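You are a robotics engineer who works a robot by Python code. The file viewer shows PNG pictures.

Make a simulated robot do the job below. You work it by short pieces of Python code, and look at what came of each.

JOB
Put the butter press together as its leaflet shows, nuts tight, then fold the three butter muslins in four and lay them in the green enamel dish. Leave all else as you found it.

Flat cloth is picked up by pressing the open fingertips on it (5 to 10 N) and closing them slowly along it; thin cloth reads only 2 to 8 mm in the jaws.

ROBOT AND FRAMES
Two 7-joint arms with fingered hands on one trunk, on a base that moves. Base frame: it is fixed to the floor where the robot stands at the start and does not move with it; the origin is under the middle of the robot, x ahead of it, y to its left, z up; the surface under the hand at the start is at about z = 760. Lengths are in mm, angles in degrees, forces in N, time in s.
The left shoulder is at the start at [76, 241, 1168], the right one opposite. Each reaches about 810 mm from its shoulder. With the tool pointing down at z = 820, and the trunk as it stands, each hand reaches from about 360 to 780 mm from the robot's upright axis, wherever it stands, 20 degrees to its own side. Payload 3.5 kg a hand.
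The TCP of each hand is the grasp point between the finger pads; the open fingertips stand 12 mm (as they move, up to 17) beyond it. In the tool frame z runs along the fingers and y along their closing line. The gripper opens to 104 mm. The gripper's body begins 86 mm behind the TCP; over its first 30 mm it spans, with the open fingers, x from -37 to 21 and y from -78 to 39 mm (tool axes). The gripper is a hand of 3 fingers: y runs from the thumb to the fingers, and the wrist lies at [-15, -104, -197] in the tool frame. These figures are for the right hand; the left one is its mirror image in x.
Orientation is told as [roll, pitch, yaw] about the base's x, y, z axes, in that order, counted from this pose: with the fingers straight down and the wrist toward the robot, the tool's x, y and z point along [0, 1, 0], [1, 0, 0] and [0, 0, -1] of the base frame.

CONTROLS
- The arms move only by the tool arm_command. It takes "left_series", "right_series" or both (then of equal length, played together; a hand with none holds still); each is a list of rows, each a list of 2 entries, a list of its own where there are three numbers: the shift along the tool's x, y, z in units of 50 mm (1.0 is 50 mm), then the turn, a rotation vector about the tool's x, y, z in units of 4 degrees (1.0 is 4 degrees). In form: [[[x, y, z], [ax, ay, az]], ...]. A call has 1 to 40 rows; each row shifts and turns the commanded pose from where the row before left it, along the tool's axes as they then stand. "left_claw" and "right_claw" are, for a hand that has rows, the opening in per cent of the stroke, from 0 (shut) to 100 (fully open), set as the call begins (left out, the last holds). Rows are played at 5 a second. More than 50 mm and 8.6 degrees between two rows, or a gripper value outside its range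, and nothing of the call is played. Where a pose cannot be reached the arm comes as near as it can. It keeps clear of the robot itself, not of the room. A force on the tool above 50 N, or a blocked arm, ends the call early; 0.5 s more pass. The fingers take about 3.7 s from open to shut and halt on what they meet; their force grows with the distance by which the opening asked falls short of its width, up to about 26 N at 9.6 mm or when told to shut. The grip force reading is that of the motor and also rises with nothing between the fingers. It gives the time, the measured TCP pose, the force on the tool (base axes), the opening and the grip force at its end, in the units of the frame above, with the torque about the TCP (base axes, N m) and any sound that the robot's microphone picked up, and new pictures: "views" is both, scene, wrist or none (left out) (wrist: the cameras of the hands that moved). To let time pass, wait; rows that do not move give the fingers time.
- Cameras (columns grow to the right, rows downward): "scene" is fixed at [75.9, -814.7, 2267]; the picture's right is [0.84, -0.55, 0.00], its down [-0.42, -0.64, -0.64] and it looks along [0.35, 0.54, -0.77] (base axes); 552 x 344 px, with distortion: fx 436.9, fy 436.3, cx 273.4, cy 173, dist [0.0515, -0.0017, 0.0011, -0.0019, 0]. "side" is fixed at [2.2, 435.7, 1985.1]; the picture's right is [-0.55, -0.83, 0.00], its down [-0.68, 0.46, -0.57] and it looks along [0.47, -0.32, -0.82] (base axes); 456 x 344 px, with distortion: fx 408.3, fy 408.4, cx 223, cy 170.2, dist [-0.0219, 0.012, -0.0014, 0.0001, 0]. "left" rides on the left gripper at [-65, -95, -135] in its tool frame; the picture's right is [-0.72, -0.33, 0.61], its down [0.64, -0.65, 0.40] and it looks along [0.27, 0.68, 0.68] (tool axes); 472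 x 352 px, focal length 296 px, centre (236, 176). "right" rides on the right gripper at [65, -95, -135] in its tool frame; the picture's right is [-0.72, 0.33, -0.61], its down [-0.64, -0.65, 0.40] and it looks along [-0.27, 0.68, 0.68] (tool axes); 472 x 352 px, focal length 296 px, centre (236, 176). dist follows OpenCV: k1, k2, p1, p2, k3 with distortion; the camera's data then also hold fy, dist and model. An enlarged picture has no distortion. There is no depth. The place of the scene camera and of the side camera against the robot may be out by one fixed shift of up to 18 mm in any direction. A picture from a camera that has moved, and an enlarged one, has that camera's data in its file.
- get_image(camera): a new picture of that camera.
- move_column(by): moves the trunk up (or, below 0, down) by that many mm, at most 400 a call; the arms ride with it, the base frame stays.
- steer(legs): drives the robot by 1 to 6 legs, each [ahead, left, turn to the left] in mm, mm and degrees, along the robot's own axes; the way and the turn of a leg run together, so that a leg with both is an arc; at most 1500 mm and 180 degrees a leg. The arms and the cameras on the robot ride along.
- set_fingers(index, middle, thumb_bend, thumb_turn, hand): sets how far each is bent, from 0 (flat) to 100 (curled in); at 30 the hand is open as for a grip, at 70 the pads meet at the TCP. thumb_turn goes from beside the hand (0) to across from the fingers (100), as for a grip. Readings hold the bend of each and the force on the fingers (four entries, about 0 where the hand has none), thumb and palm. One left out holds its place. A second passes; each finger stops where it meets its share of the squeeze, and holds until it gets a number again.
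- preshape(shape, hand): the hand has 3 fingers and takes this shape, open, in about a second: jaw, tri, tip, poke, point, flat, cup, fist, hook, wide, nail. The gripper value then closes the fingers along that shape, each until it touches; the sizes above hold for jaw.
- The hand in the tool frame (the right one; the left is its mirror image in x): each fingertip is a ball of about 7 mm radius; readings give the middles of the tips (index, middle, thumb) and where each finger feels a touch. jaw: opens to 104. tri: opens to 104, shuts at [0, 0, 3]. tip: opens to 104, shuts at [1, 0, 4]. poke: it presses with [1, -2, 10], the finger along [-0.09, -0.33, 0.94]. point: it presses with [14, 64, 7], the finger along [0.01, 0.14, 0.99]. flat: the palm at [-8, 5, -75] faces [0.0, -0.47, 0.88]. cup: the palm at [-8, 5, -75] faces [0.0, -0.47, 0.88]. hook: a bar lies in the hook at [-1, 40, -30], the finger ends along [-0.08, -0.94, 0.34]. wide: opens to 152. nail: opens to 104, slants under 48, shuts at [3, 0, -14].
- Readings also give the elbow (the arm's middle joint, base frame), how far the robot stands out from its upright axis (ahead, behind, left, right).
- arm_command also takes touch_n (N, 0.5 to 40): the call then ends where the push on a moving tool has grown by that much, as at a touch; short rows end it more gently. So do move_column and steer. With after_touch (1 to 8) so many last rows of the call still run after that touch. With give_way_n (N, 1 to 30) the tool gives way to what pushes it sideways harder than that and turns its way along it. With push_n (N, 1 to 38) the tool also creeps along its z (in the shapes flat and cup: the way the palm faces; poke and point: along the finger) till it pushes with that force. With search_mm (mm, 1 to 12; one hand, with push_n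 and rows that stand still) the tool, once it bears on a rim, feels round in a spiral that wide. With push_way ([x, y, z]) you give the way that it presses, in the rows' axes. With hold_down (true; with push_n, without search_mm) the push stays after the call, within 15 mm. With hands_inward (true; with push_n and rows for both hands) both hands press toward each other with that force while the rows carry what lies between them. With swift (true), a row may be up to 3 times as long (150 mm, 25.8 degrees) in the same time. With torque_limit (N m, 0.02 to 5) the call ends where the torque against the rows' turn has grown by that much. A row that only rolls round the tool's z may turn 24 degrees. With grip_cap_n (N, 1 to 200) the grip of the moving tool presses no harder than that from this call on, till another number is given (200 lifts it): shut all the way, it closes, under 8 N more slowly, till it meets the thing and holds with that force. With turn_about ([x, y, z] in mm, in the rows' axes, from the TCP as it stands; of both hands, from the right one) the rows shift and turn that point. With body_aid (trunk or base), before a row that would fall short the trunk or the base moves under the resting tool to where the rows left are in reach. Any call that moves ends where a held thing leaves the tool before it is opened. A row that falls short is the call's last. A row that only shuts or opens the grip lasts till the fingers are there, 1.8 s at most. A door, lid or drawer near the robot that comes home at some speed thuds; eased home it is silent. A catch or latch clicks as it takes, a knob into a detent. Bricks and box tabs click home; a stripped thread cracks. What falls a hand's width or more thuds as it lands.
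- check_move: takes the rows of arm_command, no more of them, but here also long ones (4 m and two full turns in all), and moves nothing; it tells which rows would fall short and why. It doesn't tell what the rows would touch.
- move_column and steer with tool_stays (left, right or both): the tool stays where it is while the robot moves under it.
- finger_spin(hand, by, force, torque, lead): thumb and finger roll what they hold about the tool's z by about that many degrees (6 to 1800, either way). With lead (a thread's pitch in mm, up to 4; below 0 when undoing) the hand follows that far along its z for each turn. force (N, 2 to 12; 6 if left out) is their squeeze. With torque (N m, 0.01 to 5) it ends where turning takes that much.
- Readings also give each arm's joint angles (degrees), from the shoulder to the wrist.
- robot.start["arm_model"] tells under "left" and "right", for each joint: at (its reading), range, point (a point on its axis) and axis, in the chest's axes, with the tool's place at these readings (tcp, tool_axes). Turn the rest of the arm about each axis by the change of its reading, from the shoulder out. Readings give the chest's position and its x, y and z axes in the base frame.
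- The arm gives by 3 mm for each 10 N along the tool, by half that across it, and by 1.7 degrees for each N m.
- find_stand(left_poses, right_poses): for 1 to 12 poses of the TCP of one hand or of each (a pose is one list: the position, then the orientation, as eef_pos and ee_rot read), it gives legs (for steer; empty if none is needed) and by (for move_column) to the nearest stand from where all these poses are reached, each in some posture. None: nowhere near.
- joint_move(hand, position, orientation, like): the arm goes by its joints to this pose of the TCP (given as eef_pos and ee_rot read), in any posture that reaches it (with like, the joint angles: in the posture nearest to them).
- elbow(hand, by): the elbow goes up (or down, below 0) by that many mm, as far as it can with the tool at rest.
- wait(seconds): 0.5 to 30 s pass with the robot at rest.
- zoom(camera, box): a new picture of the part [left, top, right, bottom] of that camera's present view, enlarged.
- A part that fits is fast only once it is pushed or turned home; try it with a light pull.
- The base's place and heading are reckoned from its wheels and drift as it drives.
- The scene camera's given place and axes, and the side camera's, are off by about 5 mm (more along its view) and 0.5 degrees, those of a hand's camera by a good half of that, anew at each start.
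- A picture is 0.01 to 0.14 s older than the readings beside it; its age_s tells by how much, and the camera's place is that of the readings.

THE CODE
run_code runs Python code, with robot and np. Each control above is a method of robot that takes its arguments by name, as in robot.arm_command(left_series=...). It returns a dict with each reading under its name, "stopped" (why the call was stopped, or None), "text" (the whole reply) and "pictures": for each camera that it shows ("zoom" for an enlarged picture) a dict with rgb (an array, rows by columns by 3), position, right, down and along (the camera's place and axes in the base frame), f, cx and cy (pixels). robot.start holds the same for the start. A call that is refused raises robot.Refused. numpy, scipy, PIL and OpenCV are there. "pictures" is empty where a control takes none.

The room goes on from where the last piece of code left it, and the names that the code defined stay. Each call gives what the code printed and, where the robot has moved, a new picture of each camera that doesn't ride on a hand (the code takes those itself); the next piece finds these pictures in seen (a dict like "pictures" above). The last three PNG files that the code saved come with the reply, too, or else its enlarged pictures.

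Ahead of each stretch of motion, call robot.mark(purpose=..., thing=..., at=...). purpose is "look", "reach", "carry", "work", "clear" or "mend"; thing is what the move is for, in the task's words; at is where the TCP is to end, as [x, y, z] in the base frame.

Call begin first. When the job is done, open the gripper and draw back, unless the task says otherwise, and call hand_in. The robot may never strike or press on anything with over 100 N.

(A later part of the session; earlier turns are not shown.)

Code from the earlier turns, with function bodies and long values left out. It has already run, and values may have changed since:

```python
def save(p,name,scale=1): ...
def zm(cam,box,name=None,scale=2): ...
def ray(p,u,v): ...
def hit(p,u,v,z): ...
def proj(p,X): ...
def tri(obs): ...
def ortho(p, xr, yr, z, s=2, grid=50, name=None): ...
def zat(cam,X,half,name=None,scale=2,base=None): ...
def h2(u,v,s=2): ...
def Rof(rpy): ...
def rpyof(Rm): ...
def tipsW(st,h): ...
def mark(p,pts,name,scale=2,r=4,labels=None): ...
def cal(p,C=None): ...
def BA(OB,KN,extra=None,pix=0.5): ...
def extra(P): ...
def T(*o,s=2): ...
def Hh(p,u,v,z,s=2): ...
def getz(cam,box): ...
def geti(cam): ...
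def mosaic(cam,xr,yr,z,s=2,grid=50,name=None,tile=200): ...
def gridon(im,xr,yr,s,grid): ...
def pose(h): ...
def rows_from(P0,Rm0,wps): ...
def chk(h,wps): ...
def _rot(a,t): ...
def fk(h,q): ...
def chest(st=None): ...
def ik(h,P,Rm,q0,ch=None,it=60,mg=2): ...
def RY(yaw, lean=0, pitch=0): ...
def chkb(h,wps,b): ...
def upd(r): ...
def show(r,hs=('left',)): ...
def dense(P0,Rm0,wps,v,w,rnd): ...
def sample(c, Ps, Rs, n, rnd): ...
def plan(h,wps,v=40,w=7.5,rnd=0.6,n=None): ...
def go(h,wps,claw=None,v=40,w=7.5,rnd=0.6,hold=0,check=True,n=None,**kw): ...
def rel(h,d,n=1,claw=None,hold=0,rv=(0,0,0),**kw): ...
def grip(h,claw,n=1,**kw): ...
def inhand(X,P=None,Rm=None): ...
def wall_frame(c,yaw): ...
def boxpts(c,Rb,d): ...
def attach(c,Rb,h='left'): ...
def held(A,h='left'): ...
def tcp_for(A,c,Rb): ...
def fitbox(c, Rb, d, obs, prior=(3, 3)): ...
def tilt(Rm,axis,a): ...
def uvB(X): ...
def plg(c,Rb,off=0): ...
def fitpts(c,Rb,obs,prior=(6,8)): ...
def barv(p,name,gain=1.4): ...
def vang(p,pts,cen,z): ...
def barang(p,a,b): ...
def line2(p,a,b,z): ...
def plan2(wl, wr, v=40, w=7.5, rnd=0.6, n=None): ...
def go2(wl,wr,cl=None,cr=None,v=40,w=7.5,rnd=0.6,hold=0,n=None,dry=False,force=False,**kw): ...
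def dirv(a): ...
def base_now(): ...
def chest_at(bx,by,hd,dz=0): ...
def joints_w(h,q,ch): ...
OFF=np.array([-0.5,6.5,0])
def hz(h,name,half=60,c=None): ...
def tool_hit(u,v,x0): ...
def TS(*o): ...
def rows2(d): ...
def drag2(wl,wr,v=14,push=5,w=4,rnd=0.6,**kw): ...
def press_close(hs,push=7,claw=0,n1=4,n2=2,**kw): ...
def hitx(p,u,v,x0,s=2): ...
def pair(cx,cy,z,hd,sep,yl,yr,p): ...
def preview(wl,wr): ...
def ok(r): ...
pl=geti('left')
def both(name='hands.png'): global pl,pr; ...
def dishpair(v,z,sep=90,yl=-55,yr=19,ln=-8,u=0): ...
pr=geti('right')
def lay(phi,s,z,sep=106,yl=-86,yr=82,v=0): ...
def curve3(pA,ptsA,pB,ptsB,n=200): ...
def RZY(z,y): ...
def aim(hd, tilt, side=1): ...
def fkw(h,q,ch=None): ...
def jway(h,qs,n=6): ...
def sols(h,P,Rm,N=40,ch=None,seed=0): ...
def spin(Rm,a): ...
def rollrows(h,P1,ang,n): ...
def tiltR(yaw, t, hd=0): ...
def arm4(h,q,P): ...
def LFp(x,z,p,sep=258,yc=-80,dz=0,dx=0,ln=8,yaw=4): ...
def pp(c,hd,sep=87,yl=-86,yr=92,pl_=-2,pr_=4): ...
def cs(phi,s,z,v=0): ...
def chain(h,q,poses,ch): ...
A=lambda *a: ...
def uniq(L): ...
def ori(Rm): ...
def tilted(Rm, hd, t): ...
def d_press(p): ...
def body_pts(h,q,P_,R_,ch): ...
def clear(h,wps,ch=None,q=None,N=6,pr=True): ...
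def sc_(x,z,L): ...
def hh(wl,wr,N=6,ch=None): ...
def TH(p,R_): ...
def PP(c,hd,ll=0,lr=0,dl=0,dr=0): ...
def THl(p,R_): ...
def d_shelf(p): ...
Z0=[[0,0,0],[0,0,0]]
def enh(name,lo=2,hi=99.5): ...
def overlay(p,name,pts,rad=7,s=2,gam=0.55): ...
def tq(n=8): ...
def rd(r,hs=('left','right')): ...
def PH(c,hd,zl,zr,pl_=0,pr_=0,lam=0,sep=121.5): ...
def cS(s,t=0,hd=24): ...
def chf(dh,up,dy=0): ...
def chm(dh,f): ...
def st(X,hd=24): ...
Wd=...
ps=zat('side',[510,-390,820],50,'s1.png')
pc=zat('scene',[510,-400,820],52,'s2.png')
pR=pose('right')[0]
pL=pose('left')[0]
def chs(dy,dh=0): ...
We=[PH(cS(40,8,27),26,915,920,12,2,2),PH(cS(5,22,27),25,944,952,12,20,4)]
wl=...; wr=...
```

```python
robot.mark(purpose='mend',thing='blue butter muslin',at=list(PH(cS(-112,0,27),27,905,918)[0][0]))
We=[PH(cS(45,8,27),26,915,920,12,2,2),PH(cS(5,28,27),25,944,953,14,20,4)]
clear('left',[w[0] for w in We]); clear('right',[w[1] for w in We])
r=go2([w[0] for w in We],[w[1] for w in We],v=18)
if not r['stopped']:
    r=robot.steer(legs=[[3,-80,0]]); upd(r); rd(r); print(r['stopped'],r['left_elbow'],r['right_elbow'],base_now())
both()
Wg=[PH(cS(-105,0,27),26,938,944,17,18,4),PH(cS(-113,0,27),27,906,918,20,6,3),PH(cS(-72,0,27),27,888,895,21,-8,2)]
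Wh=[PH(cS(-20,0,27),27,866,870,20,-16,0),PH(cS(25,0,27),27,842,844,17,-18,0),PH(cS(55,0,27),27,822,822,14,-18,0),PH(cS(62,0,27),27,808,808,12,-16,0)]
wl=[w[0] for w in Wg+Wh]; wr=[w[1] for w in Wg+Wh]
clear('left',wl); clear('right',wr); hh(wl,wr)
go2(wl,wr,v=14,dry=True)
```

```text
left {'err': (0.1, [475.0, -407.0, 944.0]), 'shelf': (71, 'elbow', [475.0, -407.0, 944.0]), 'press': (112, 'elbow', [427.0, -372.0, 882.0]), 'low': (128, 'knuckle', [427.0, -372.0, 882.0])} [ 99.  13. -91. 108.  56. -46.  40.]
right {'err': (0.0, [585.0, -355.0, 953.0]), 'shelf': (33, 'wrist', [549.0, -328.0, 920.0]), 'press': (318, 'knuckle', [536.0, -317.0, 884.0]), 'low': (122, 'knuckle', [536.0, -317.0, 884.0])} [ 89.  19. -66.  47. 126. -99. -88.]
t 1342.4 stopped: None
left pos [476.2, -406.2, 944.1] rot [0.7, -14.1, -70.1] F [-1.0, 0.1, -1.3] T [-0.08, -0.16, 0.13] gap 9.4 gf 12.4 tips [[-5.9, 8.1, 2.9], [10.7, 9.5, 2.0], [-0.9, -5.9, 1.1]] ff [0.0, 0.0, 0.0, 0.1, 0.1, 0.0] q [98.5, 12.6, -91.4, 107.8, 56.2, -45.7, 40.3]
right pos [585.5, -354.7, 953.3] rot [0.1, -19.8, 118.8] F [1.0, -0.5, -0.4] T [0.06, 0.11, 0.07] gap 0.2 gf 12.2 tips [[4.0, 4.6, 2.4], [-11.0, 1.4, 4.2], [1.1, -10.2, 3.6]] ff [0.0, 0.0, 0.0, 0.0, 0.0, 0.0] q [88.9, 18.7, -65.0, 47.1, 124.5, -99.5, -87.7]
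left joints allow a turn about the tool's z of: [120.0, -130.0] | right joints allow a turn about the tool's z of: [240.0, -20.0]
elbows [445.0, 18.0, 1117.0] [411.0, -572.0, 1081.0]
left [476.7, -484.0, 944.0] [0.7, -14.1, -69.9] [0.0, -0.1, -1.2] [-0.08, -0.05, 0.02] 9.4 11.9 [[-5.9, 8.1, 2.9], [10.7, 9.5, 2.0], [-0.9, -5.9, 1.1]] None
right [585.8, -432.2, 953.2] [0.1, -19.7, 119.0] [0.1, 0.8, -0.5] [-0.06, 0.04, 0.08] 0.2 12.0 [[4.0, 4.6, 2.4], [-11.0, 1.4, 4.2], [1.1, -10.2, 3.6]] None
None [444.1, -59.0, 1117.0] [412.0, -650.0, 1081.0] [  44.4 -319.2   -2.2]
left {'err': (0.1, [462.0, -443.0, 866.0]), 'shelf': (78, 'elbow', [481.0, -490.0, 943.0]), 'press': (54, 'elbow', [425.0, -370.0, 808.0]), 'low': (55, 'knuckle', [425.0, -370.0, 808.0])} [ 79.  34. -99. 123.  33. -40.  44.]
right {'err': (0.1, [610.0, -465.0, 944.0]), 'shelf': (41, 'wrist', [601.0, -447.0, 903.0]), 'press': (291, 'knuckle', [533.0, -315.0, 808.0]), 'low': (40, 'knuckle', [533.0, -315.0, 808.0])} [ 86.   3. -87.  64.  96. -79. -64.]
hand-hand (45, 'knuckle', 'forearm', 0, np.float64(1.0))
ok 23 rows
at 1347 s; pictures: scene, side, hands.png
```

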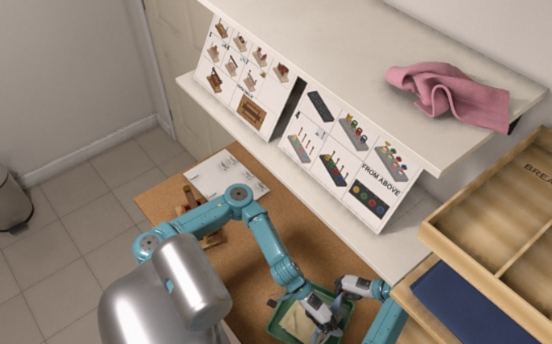

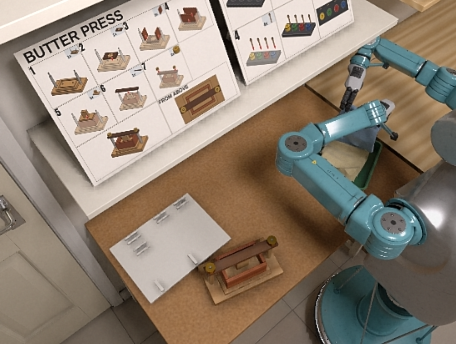

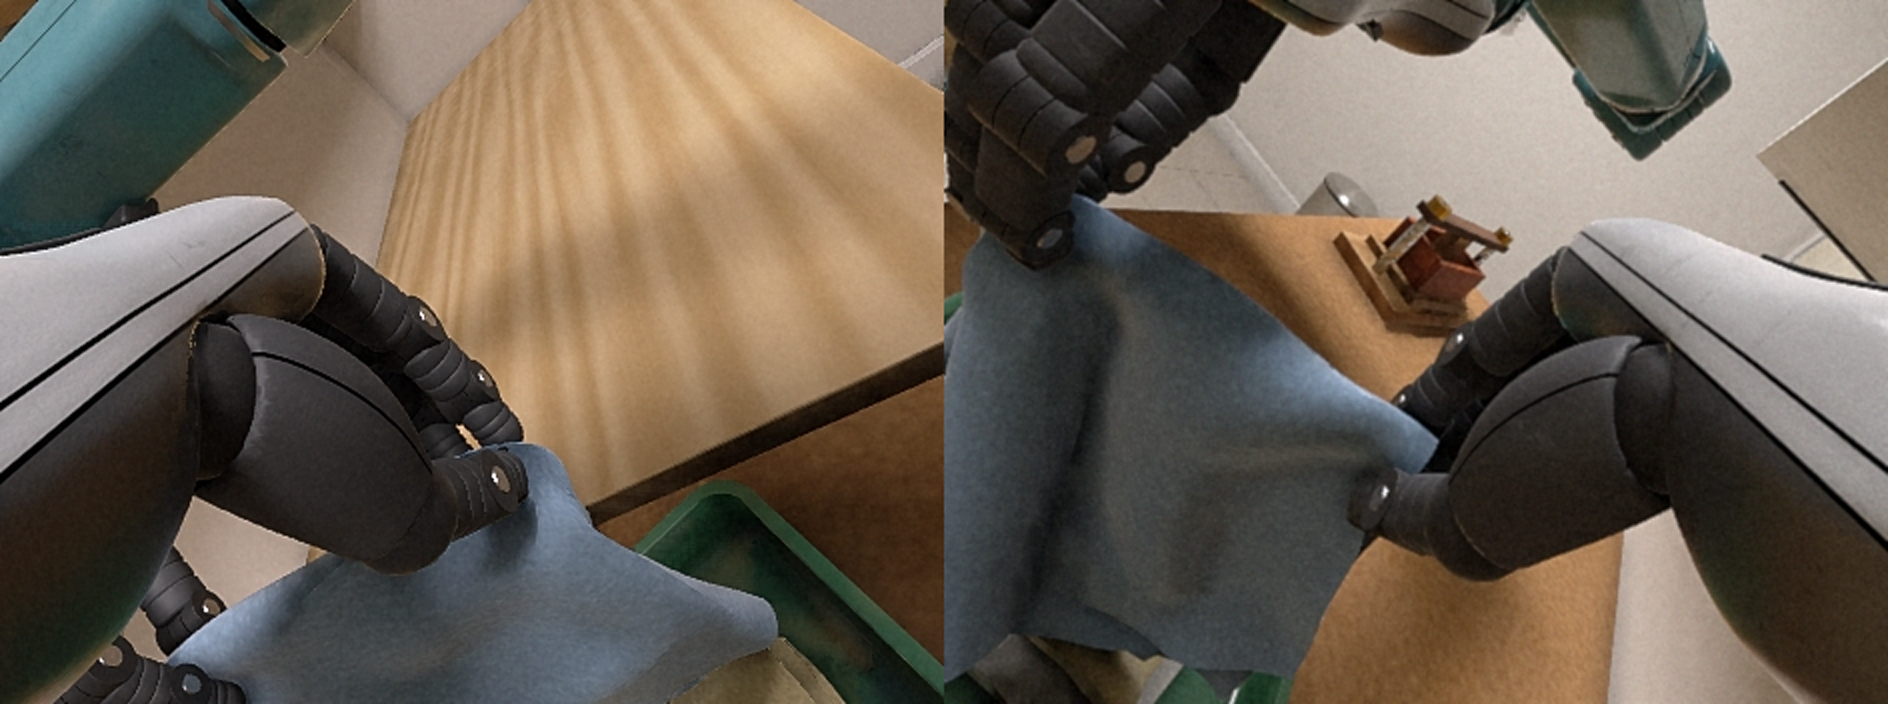

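```python
r=go2([w[0] for w in Wg],[w[1] for w in Wg],v=14)
both()
clear('left',[w[0] for w in Wh]); clear('right',[w[1] for w in Wh])
ps=zat('side',[530,-440,820],50,'s1.png'); ps['cam']='side'
pc=zat('scene',[520,-420,820],52,'s2.png'); pc['cam']='scene'
```

```text
t 1349.4 stopped: None
left pos [486.1, -490.1, 887.7] rot [-0.8, -21.1, -67.7] F [-0.4, -0.1, -0.7] T [-0.03, -0.1, 0.05] gap 9.4 gf 12.4 tips [[-5.9, 8.1, 2.9], [10.7, 9.5, 2.0], [-0.9, -5.9, 1.1]] ff [0.0, 0.1, 0.0, 0.0, 0.0, 0.0] q [84.7, 14.8, -91.5, 106.5, 37.8, -39.3, 44.0]
right pos [594.4, -435.2, 895.0] rot [2.2, 7.9, 121.2] F [0.5, -0.2, 0.4] T [0.05, 0.05, 0.02] gap 0.0 gf 11.8 tips [[5.1, 5.0, 2.9], [-11.0, 1.4, 4.2], [1.1, -10.2, 3.6]] ff [0.0, 0.0, 0.0, 0.0, 0.1, 0.1] q [92.2, 16.8, -77.6, 58.4, 106.7, -91.7, -80.8]
left joints allow a turn about the tool's z of: [20.0, -130.0] | right joints allow a turn about the tool's z of: [90.0, -40.0]
elbows [431.0, -48.0, 1046.0] [417.0, -638.0, 1092.0]
left {'err': (0.1, [462.0, -443.0, 866.0]), 'shelf': (141, 'elbow', [482.0, -482.0, 884.0]), 'press': (51, 'elbow', [425.0, -370.0, 808.0]), 'low': (55, 'knuckle', [425.0, -370.0, 808.0])} [ 78.  34. -99. 123.  34. -41.  43.]
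right {'err': (0.1, [590.0, -427.0, 891.0]), 'shelf': (44, 'wrist', [590.0, -427.0, 891.0]), 'press': (291, 'knuckle', [533.0, -315.0, 808.0]), 'low': (40, 'knuckle', [533.0, -315.0, 808.0])} [ 86.   3. -87.  64.  96. -79. -64.]
at 1349 s; pictures: scene, side, hands.png, s1.png, s2.png
```

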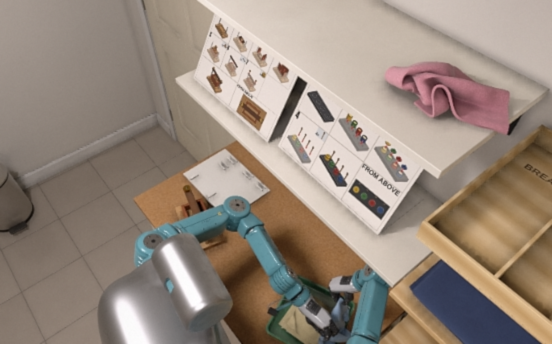

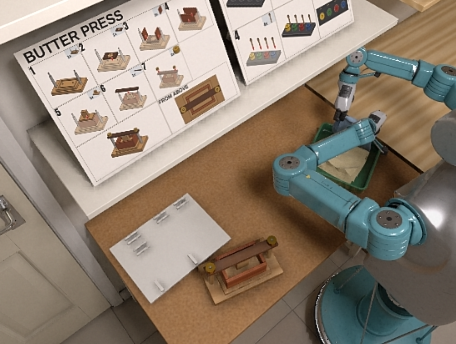

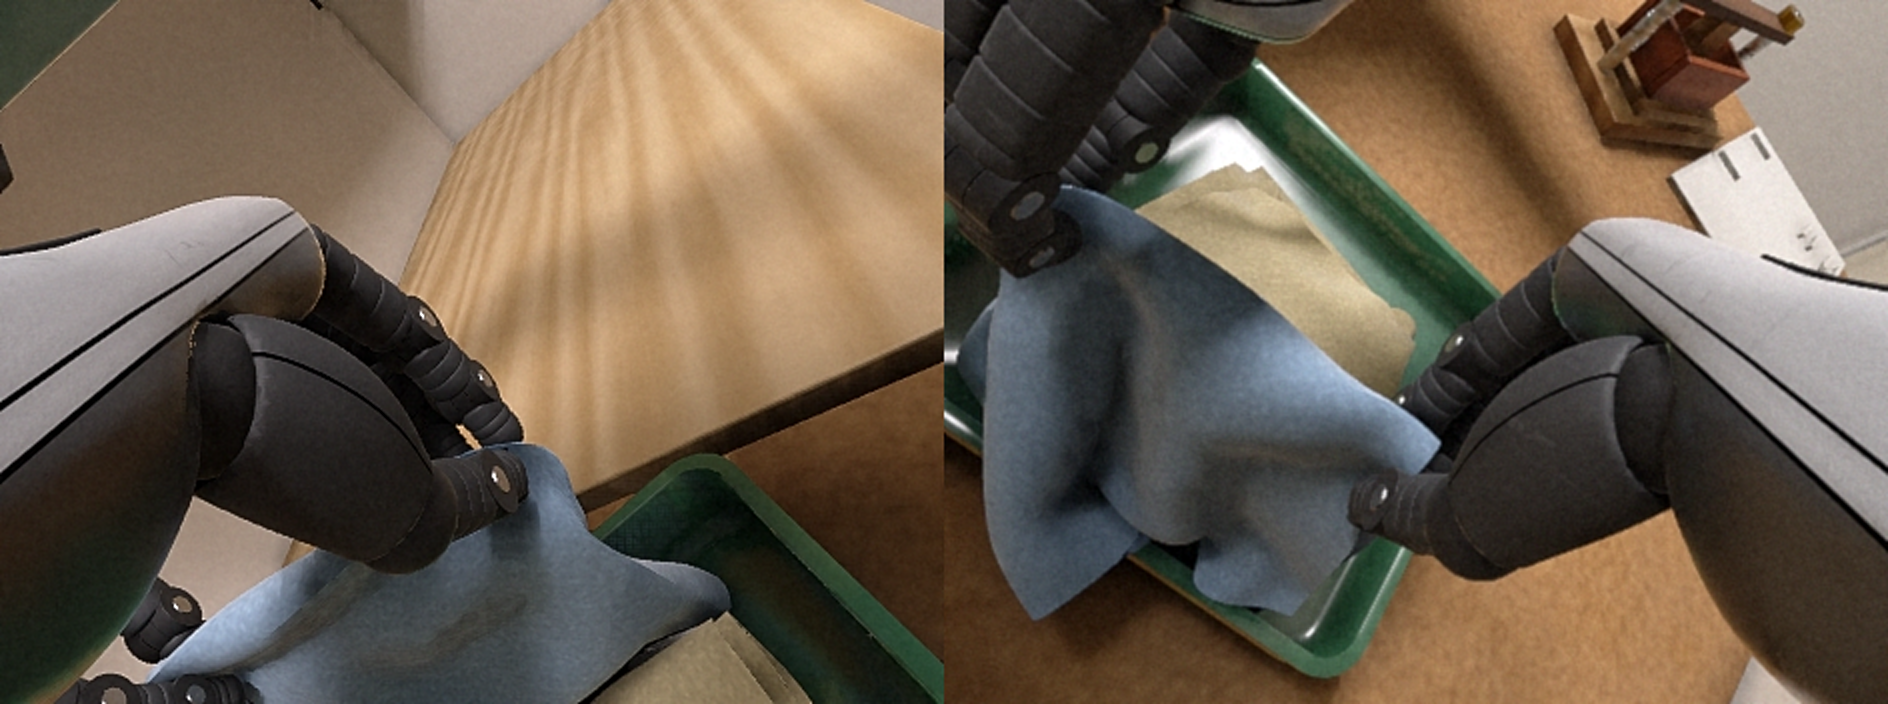

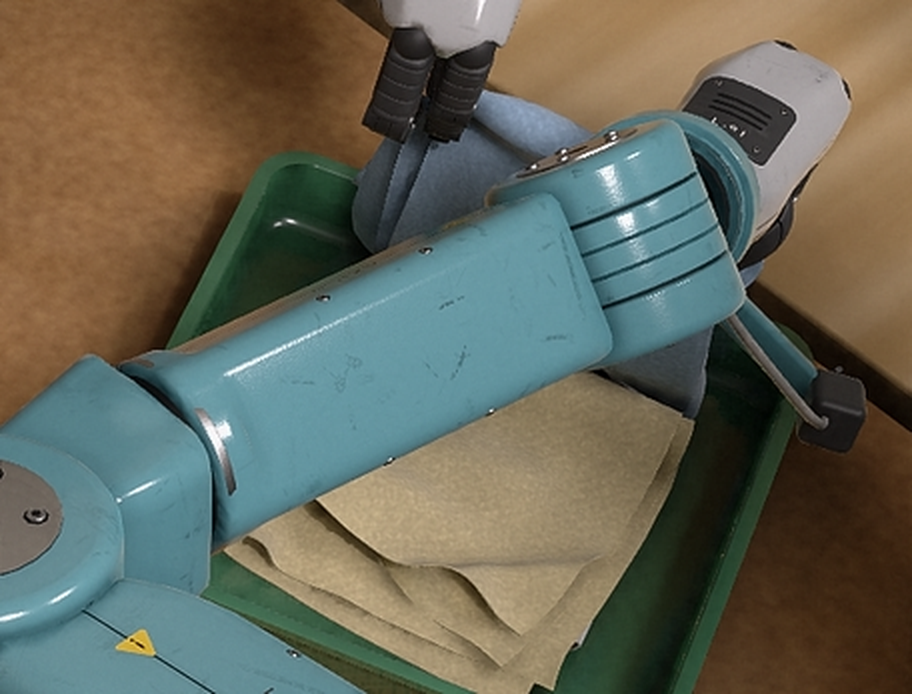

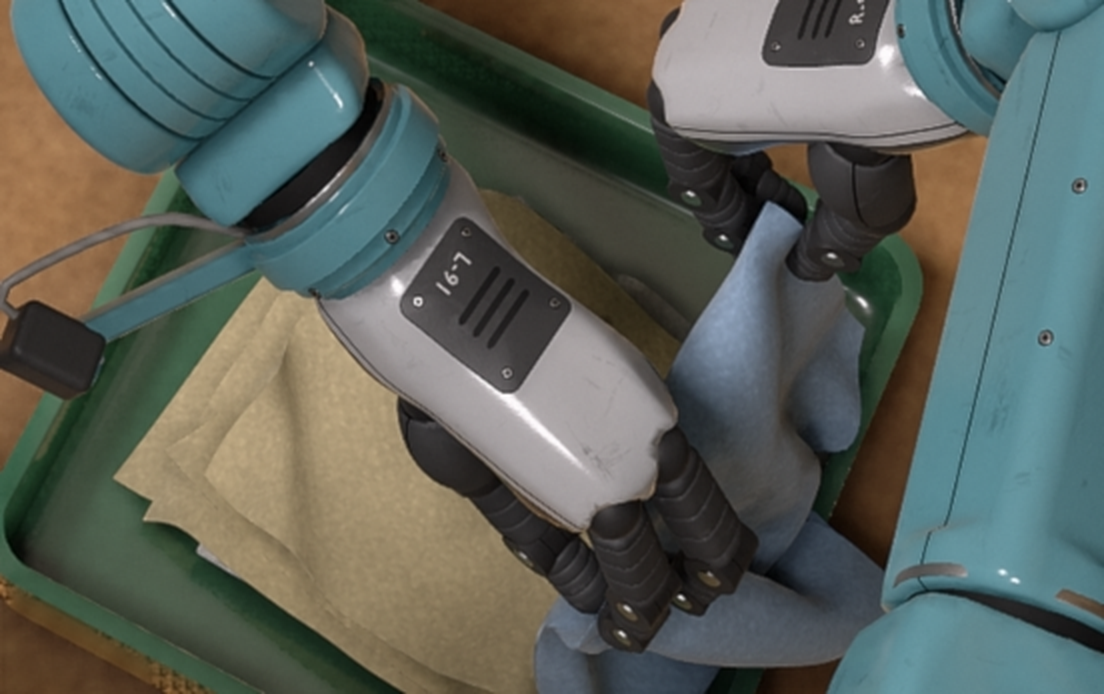

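```python
robot.mark(purpose='carry',thing='blue butter muslin',at=[425,-370,808])
Wh=[PH(cS(-20,0,27),27,880,884,20,-16,0),PH(cS(25,0,27),27,858,860,17,-18,0)]
r=go2([w[0] for w in Wh],[w[1] for w in Wh],v=13)
both()
ps=zat('side',[520,-410,810],50,'s1.png'); ps['cam']='side'
pc=zat('scene',[520,-410,810],52,'s2.png'); pc['cam']='scene'
```

```text
t 1352.1 stopped: None
left pos [442.1, -402.5, 858.6] rot [-3.3, -16.8, -67.1] F [-0.2, -0.8, -0.7] T [0.04, -0.07, 0.05] gap 9.4 gf 11.9 tips [[-5.9, 8.1, 2.9], [10.7, 9.5, 2.0], [-0.9, -5.9, 1.1]] ff [0.0, 0.1, 0.0, 0.1, 0.0, 0.0] q [82.1, 30.3, -94.5, 122.7, 36.6, -40.7, 44.9]
right pos [550.2, -347.6, 859.3] rot [3.7, 17.9, 122.2] F [0.4, 0.3, 0.5] T [-0.04, 0.05, 0.04] gap 0.0 gf 11.8 tips [[5.1, 5.0, 2.9], [-11.0, 1.4, 4.2], [1.1, -10.2, 3.6]] ff [0.0, 0.1, 0.0, 0.0, 0.0, 0.0] q [91.3, 7.1, -84.8, 67.8, 98.2, -84.5, -63.2]
left joints allow a turn about the tool's z of: [20.0, -80.0] | right joints allow a turn about the tool's z of: [80.0, -40.0]
elbows [407.0, 31.0, 1040.0] [424.0, -587.0, 1083.0]
at 1352 s; pictures: scene, side, hands.png, s1.png, s2.png
```

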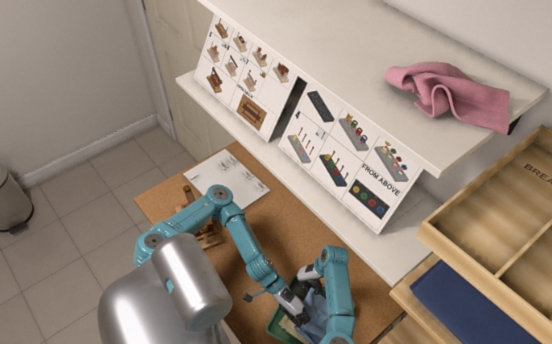

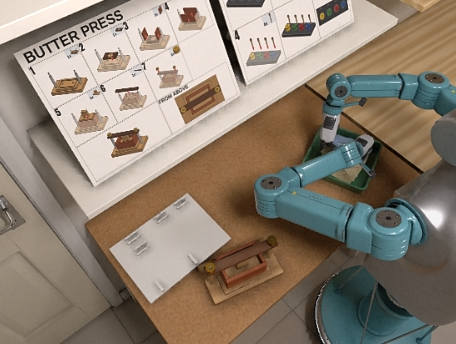

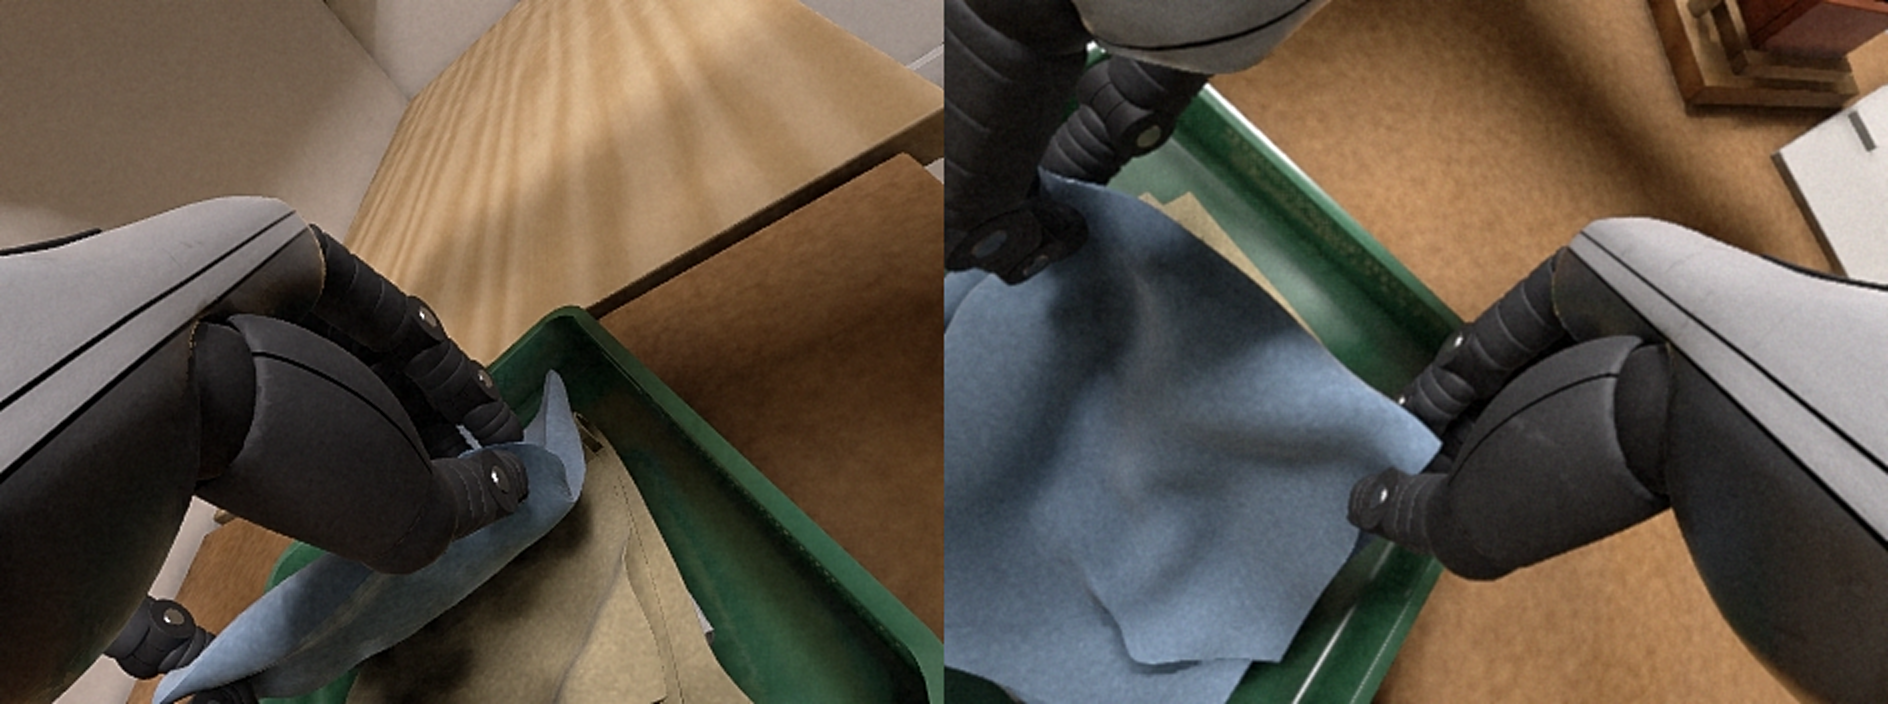

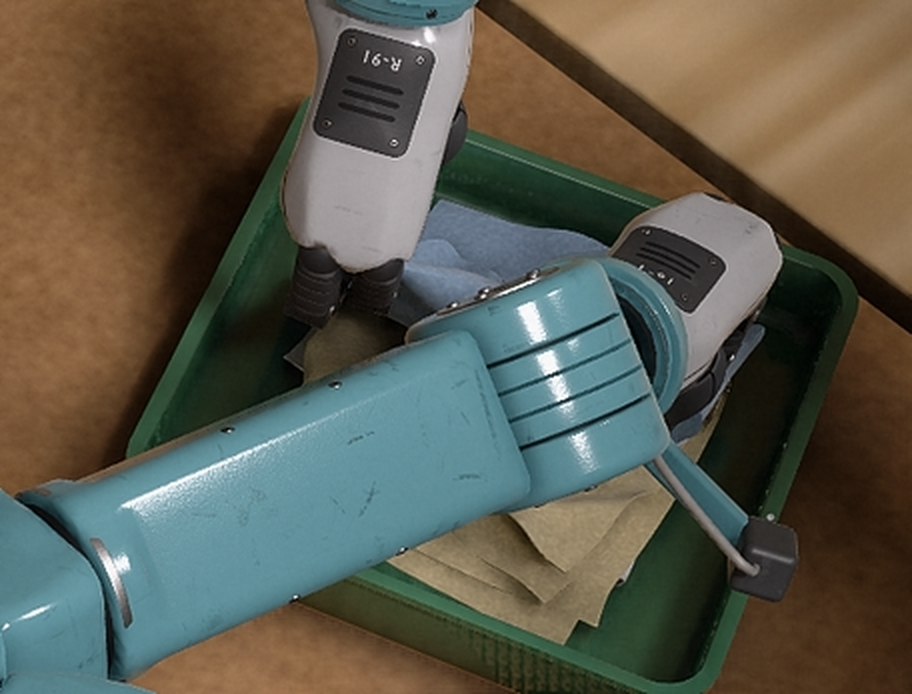

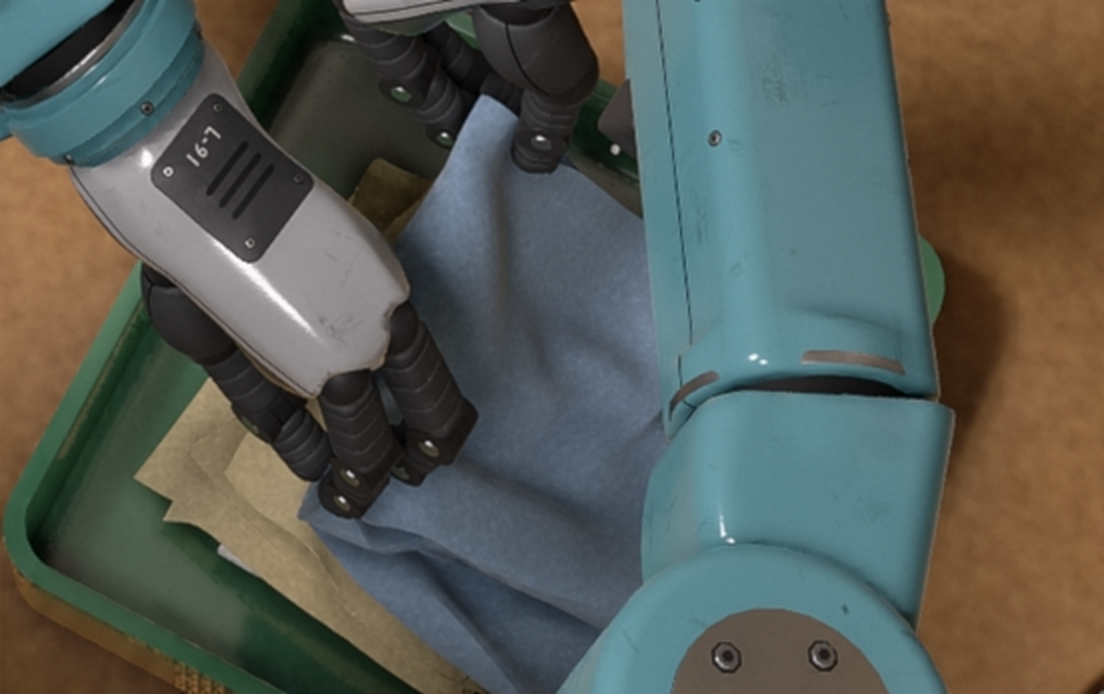

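```python
Wh=[PH(cS(55,0,27),27,830,830,11,-17,0),PH(cS(65,0,27),27,806,806,6,-14,0)]
wl=[w[0] for w in Wh]; wr=[w[1] for w in Wh]
clear('left',wl); clear('right',wr); hh(wl,wr)
```

```text
left {'err': (0.0, [424.0, -368.0, 806.0]), 'shelf': (154, 'elbow', [424.0, -368.0, 806.0]), 'press': (70, 'elbow', [428.0, -377.0, 830.0]), 'low': (51, 'knuckle', [424.0, -368.0, 806.0])} [  83.   30. -101.  122.   41.  -45.   42.]
right {'err': (0.0, [532.0, -313.0, 806.0]), 'shelf': (73, 'wrist', [548.0, -343.0, 854.0]), 'press': (290, 'knuckle', [532.0, -313.0, 806.0]), 'low': (40, 'knuckle', [532.0, -313.0, 806.0])} [ 85.   3. -86.  63.  97. -79. -65.]
hand-hand (45, 'hand', 'hand', 0, np.float64(0.17))
at 1352 s; pictures: none, as the robot has not moved
```

```python
r=go2(wl,wr,v=13,hold=1)
both()
ps=zat('side',[520,-410,800],50,'s1.png'); ps['cam']='side'
pc=zat('scene',[520,-410,800],52,'s2.png'); pc['cam']='scene'
```

```text
t 1354.2 stopped: None
left pos [423.5, -368.6, 805.7] rot [-3.1, -6.3, -67.6] F [-0.2, -0.4, -0.1] T [0.07, -0.04, 0.05] gap 9.4 gf 12.2 tips [[-5.9, 8.1, 2.9], [10.7, 9.5, 2.0], [-0.9, -5.9, 1.1]] ff [0.0, 0.0, 0.0, 0.1, 0.0, 0.1] q [83.0, 30.4, -101.1, 122.0, 40.5, -44.2, 42.6]
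right pos [531.7, -313.2, 806.6] rot [4.5, 14.3, 122.1] F [0.1, -0.3, -0.1] T [0.09, 0.0, 0.02] gap 0.0 gf 12.6 tips [[5.1, 5.0, 2.9], [-11.0, 1.4, 4.2], [1.1, -10.2, 3.6]] ff [0.0, 0.1, 0.0, 0.0, 0.1, 0.0] q [84.9, 2.7, -85.6, 63.2, 96.4, -79.6, -64.6]
left joints allow a turn about the tool's z of: [20.0, -80.0] | right joints allow a turn about the tool's z of: [70.0, -30.0]
elbows [407.0, 32.0, 1041.0] [417.0, -563.0, 1049.0]
at 1354 s; pictures: scene, side, hands.png, s1.png, s2.png
```

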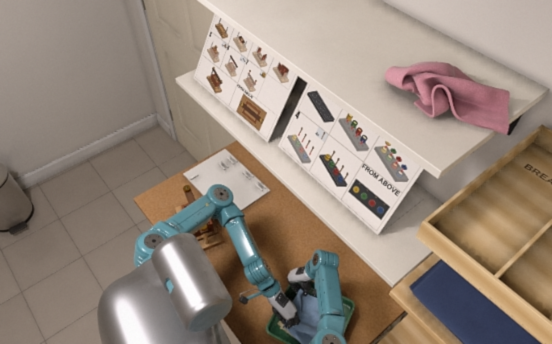

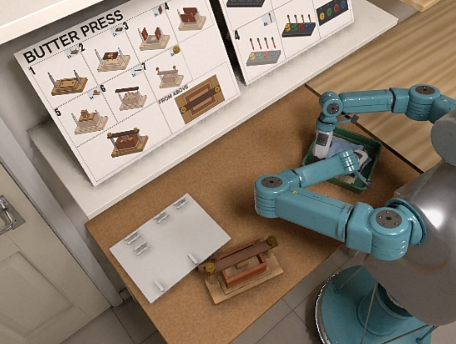

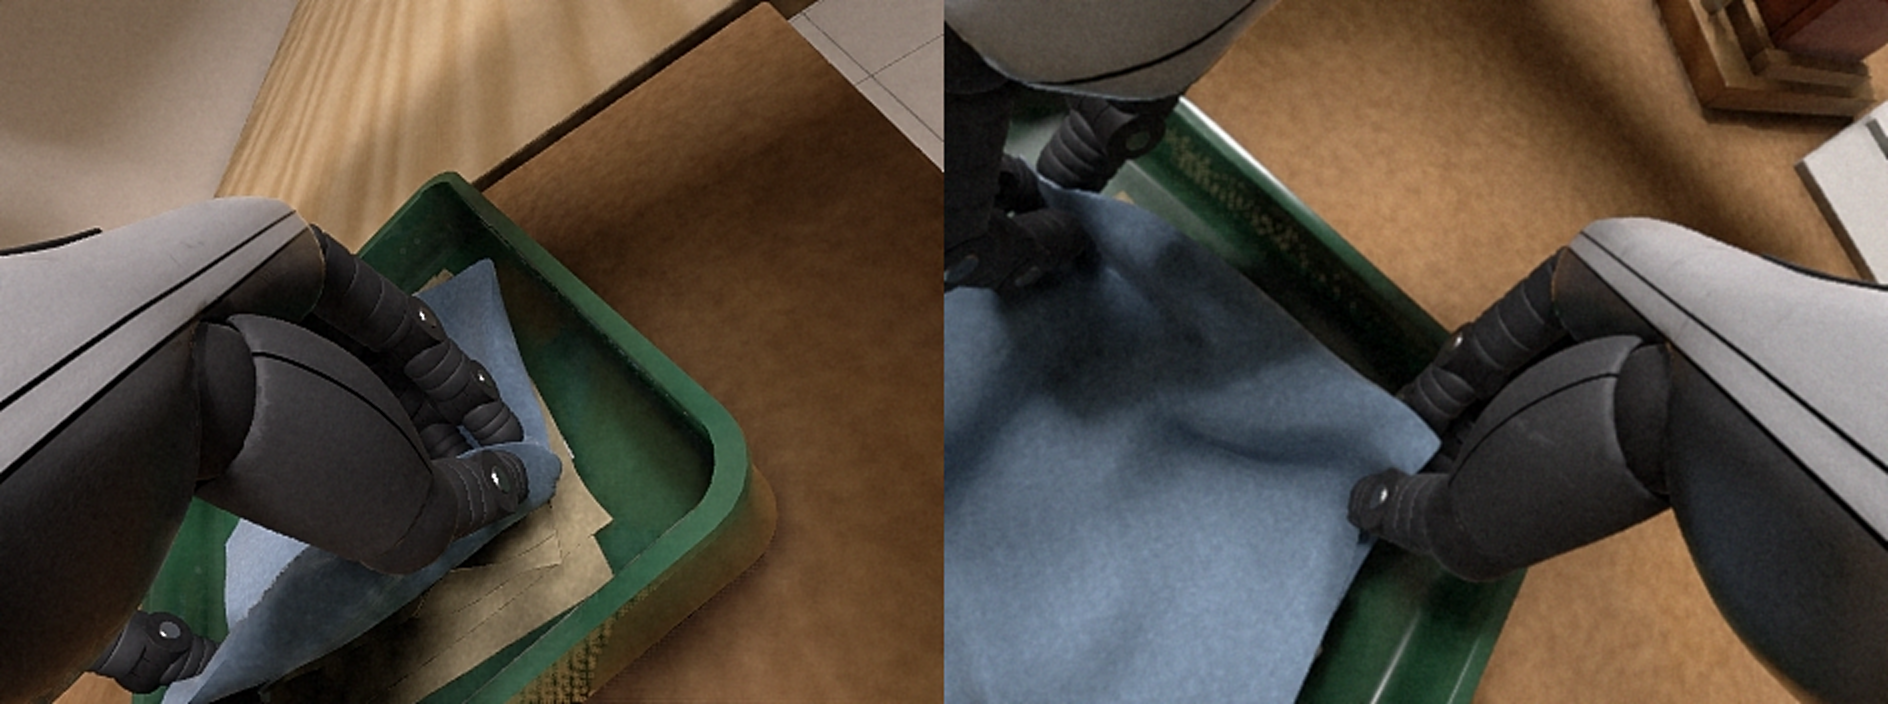

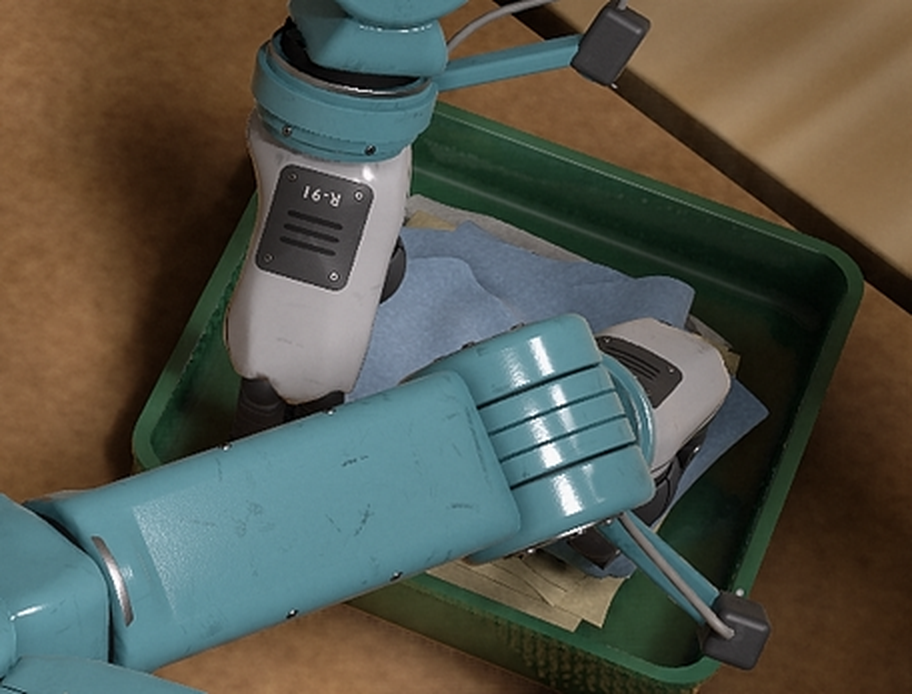

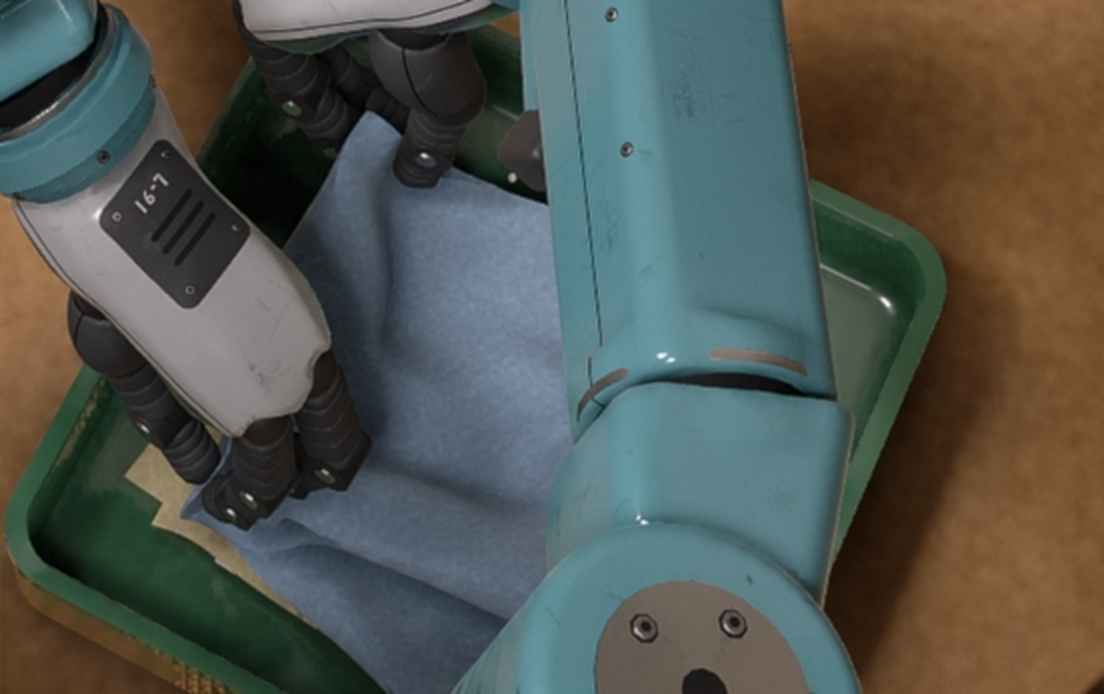

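```python
robot.mark(purpose='clear',thing='blue butter muslin',at=[424,-368,860])
r=robot.arm_command(left_series=[Z0]*5,right_series=[Z0]*5,left_claw=38,right_claw=38); upd(r); rd(r)
both('h0.png')
```

```text
left [423.6, -368.6, 805.8] [-3.1, -6.3, -67.6] [-0.4, -0.6, 0.0] [0.12, -0.05, 0.06] 39.8 0.1 [[-6.1, 26.0, 4.1], [10.7, 26.9, 2.8], [-0.5, -27.7, 2.8]] None
right [531.8, -313.3, 806.7] [4.5, 14.3, 122.1] [0.4, -0.6, -0.1] [0.09, 0.01, 0.01] 38.2 0.1 [[6.3, 26.6, 4.0], [-11.2, 25.9, 4.4], [-0.3, -28.4, 2.4]] None
at 1356 s; pictures: scene, side, h0.png
```

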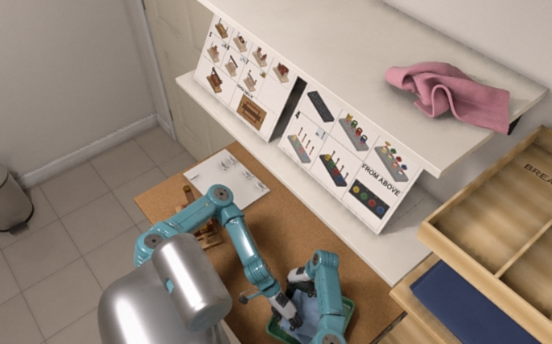

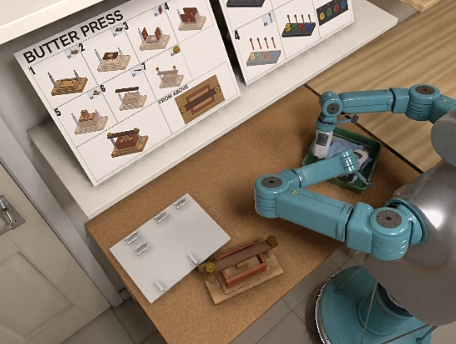

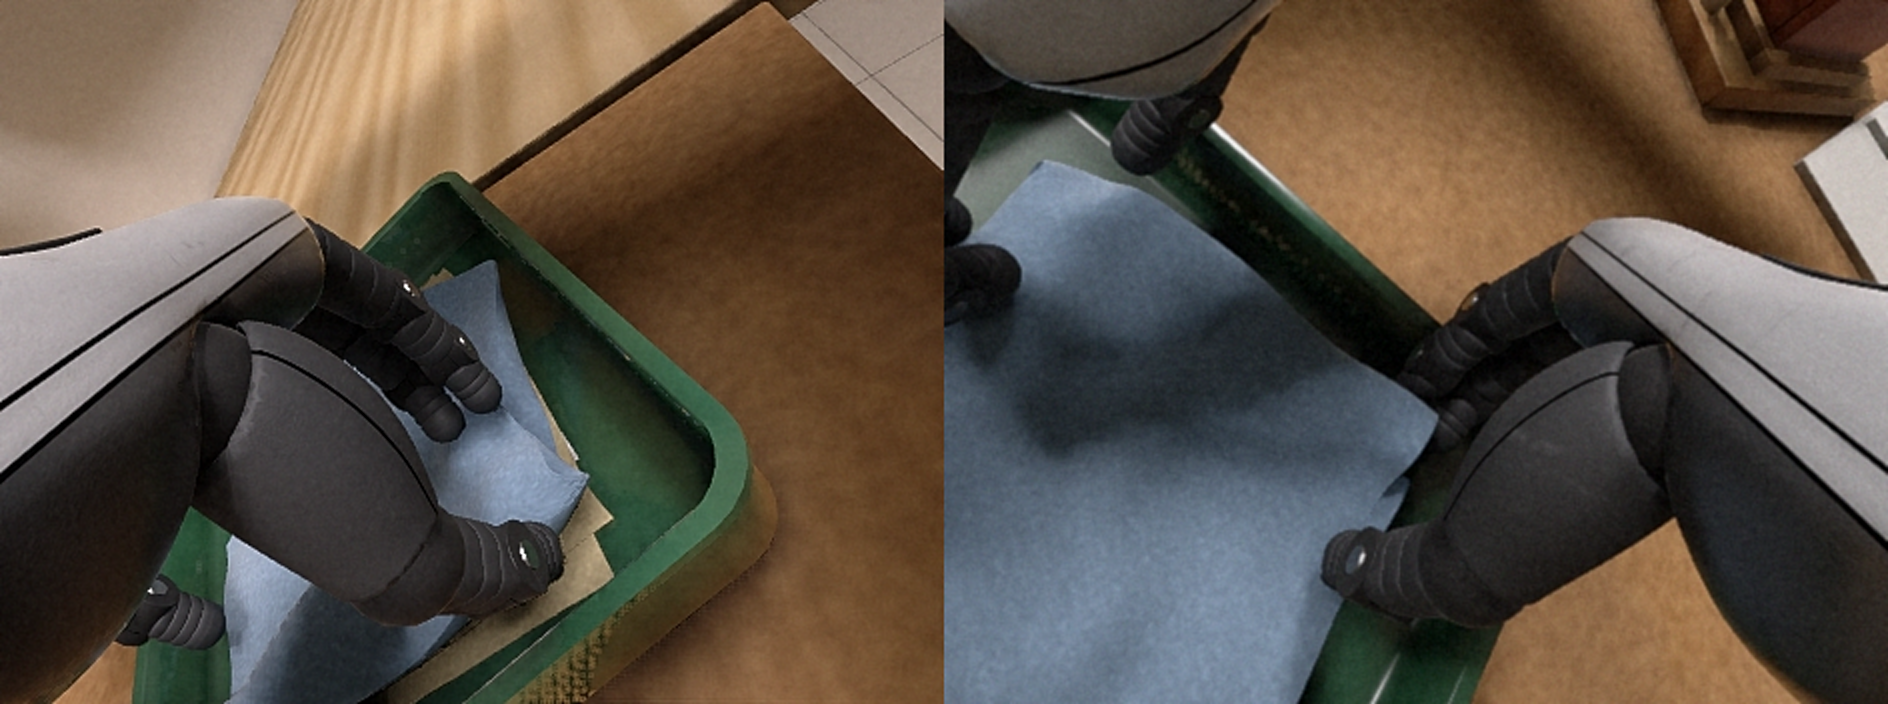

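```python
def P3(s,t,z,hd=27): return cS(s,t,hd)+A(0,0,z)
wl=[(P3(68,-62,828),RY(-68,2,4)),(P3(75,-66,865),RY(-68,0,2)),(P3(85,-70,895),RY(-68,0,0))]
wr=[(P3(73,61,826),RY(121,-3,-12)),(P3(50,62,868),RY(119,-2,-8)),(P3(-50,62,890),RY(117,0,0))]
clear('left',wl); clear('right',wr); hh(wl,wr)
r=go2(wl,wr,v=20,hold=1)
both()
ps=zat('side',[520,-410,800],45,'s1.png'); ps['cam']='side'
pc=zat('scene',[520,-410,800],48,'s2.png'); pc['cam']='scene'
```

```text
left {'err': (0.1, [415.0, -361.0, 865.0]), 'shelf': (88, 'elbow', [407.0, -354.0, 895.0]), 'press': (75, 'elbow', [423.0, -368.0, 810.0]), 'low': (55, 'knuckle', [423.0, -368.0, 810.0])} [ 98.  29. -96. 131.  58. -58.  45.]
right {'err': (0.1, [531.0, -309.0, 833.0]), 'shelf': (59, 'wrist', [585.0, -414.0, 890.0]), 'press': (289, 'finger', [529.0, -305.0, 826.0]), 'low': (44, 'knuckle', [531.0, -312.0, 810.0])} [ 88.  19. -73.  62. 109. -87. -78.]
hand-hand (45, 'hand', 'cam', 0, np.float64(1.0))
t 1359.0 stopped: None
left pos [406.0, -354.0, 894.6] rot [-0.1, 0.3, -68.0] F [-0.1, -0.7, -0.8] T [0.06, -0.02, 0.01] gap 39.8 gf 0.0 tips [[-6.1, 26.0, 4.1], [10.7, 26.9, 2.8], [-0.5, -27.7, 2.8]] ff [0.1, 0.0, 0.0, 0.1, 0.0, 0.0] q [97.8, 28.9, -95.4, 131.2, 58.4, -58.2, 44.6]
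right pos [585.7, -415.2, 889.2] rot [0.1, 0.0, 117.3] F [-0.3, 0.3, -0.4] T [-0.02, -0.02, 0.01] gap 38.3 gf 0.1 tips [[6.3, 26.6, 4.0], [-10.8, 27.6, 3.9], [-0.3, -28.4, 2.4]] ff [0.1, 0.0, 0.1, 0.0, 0.0, 0.1] q [87.5, 18.9, -72.4, 61.5, 108.8, -87.9, -78.5]
left joints allow a turn about the tool's z of: [210.0, -120.0] | right joints allow a turn about the tool's z of: [250.0, -40.0]
elbows [425.0, 24.0, 1112.0] [411.0, -649.0, 1070.0]
at 1359 s; pictures: scene, side, hands.png, s1.png, s2.png
```

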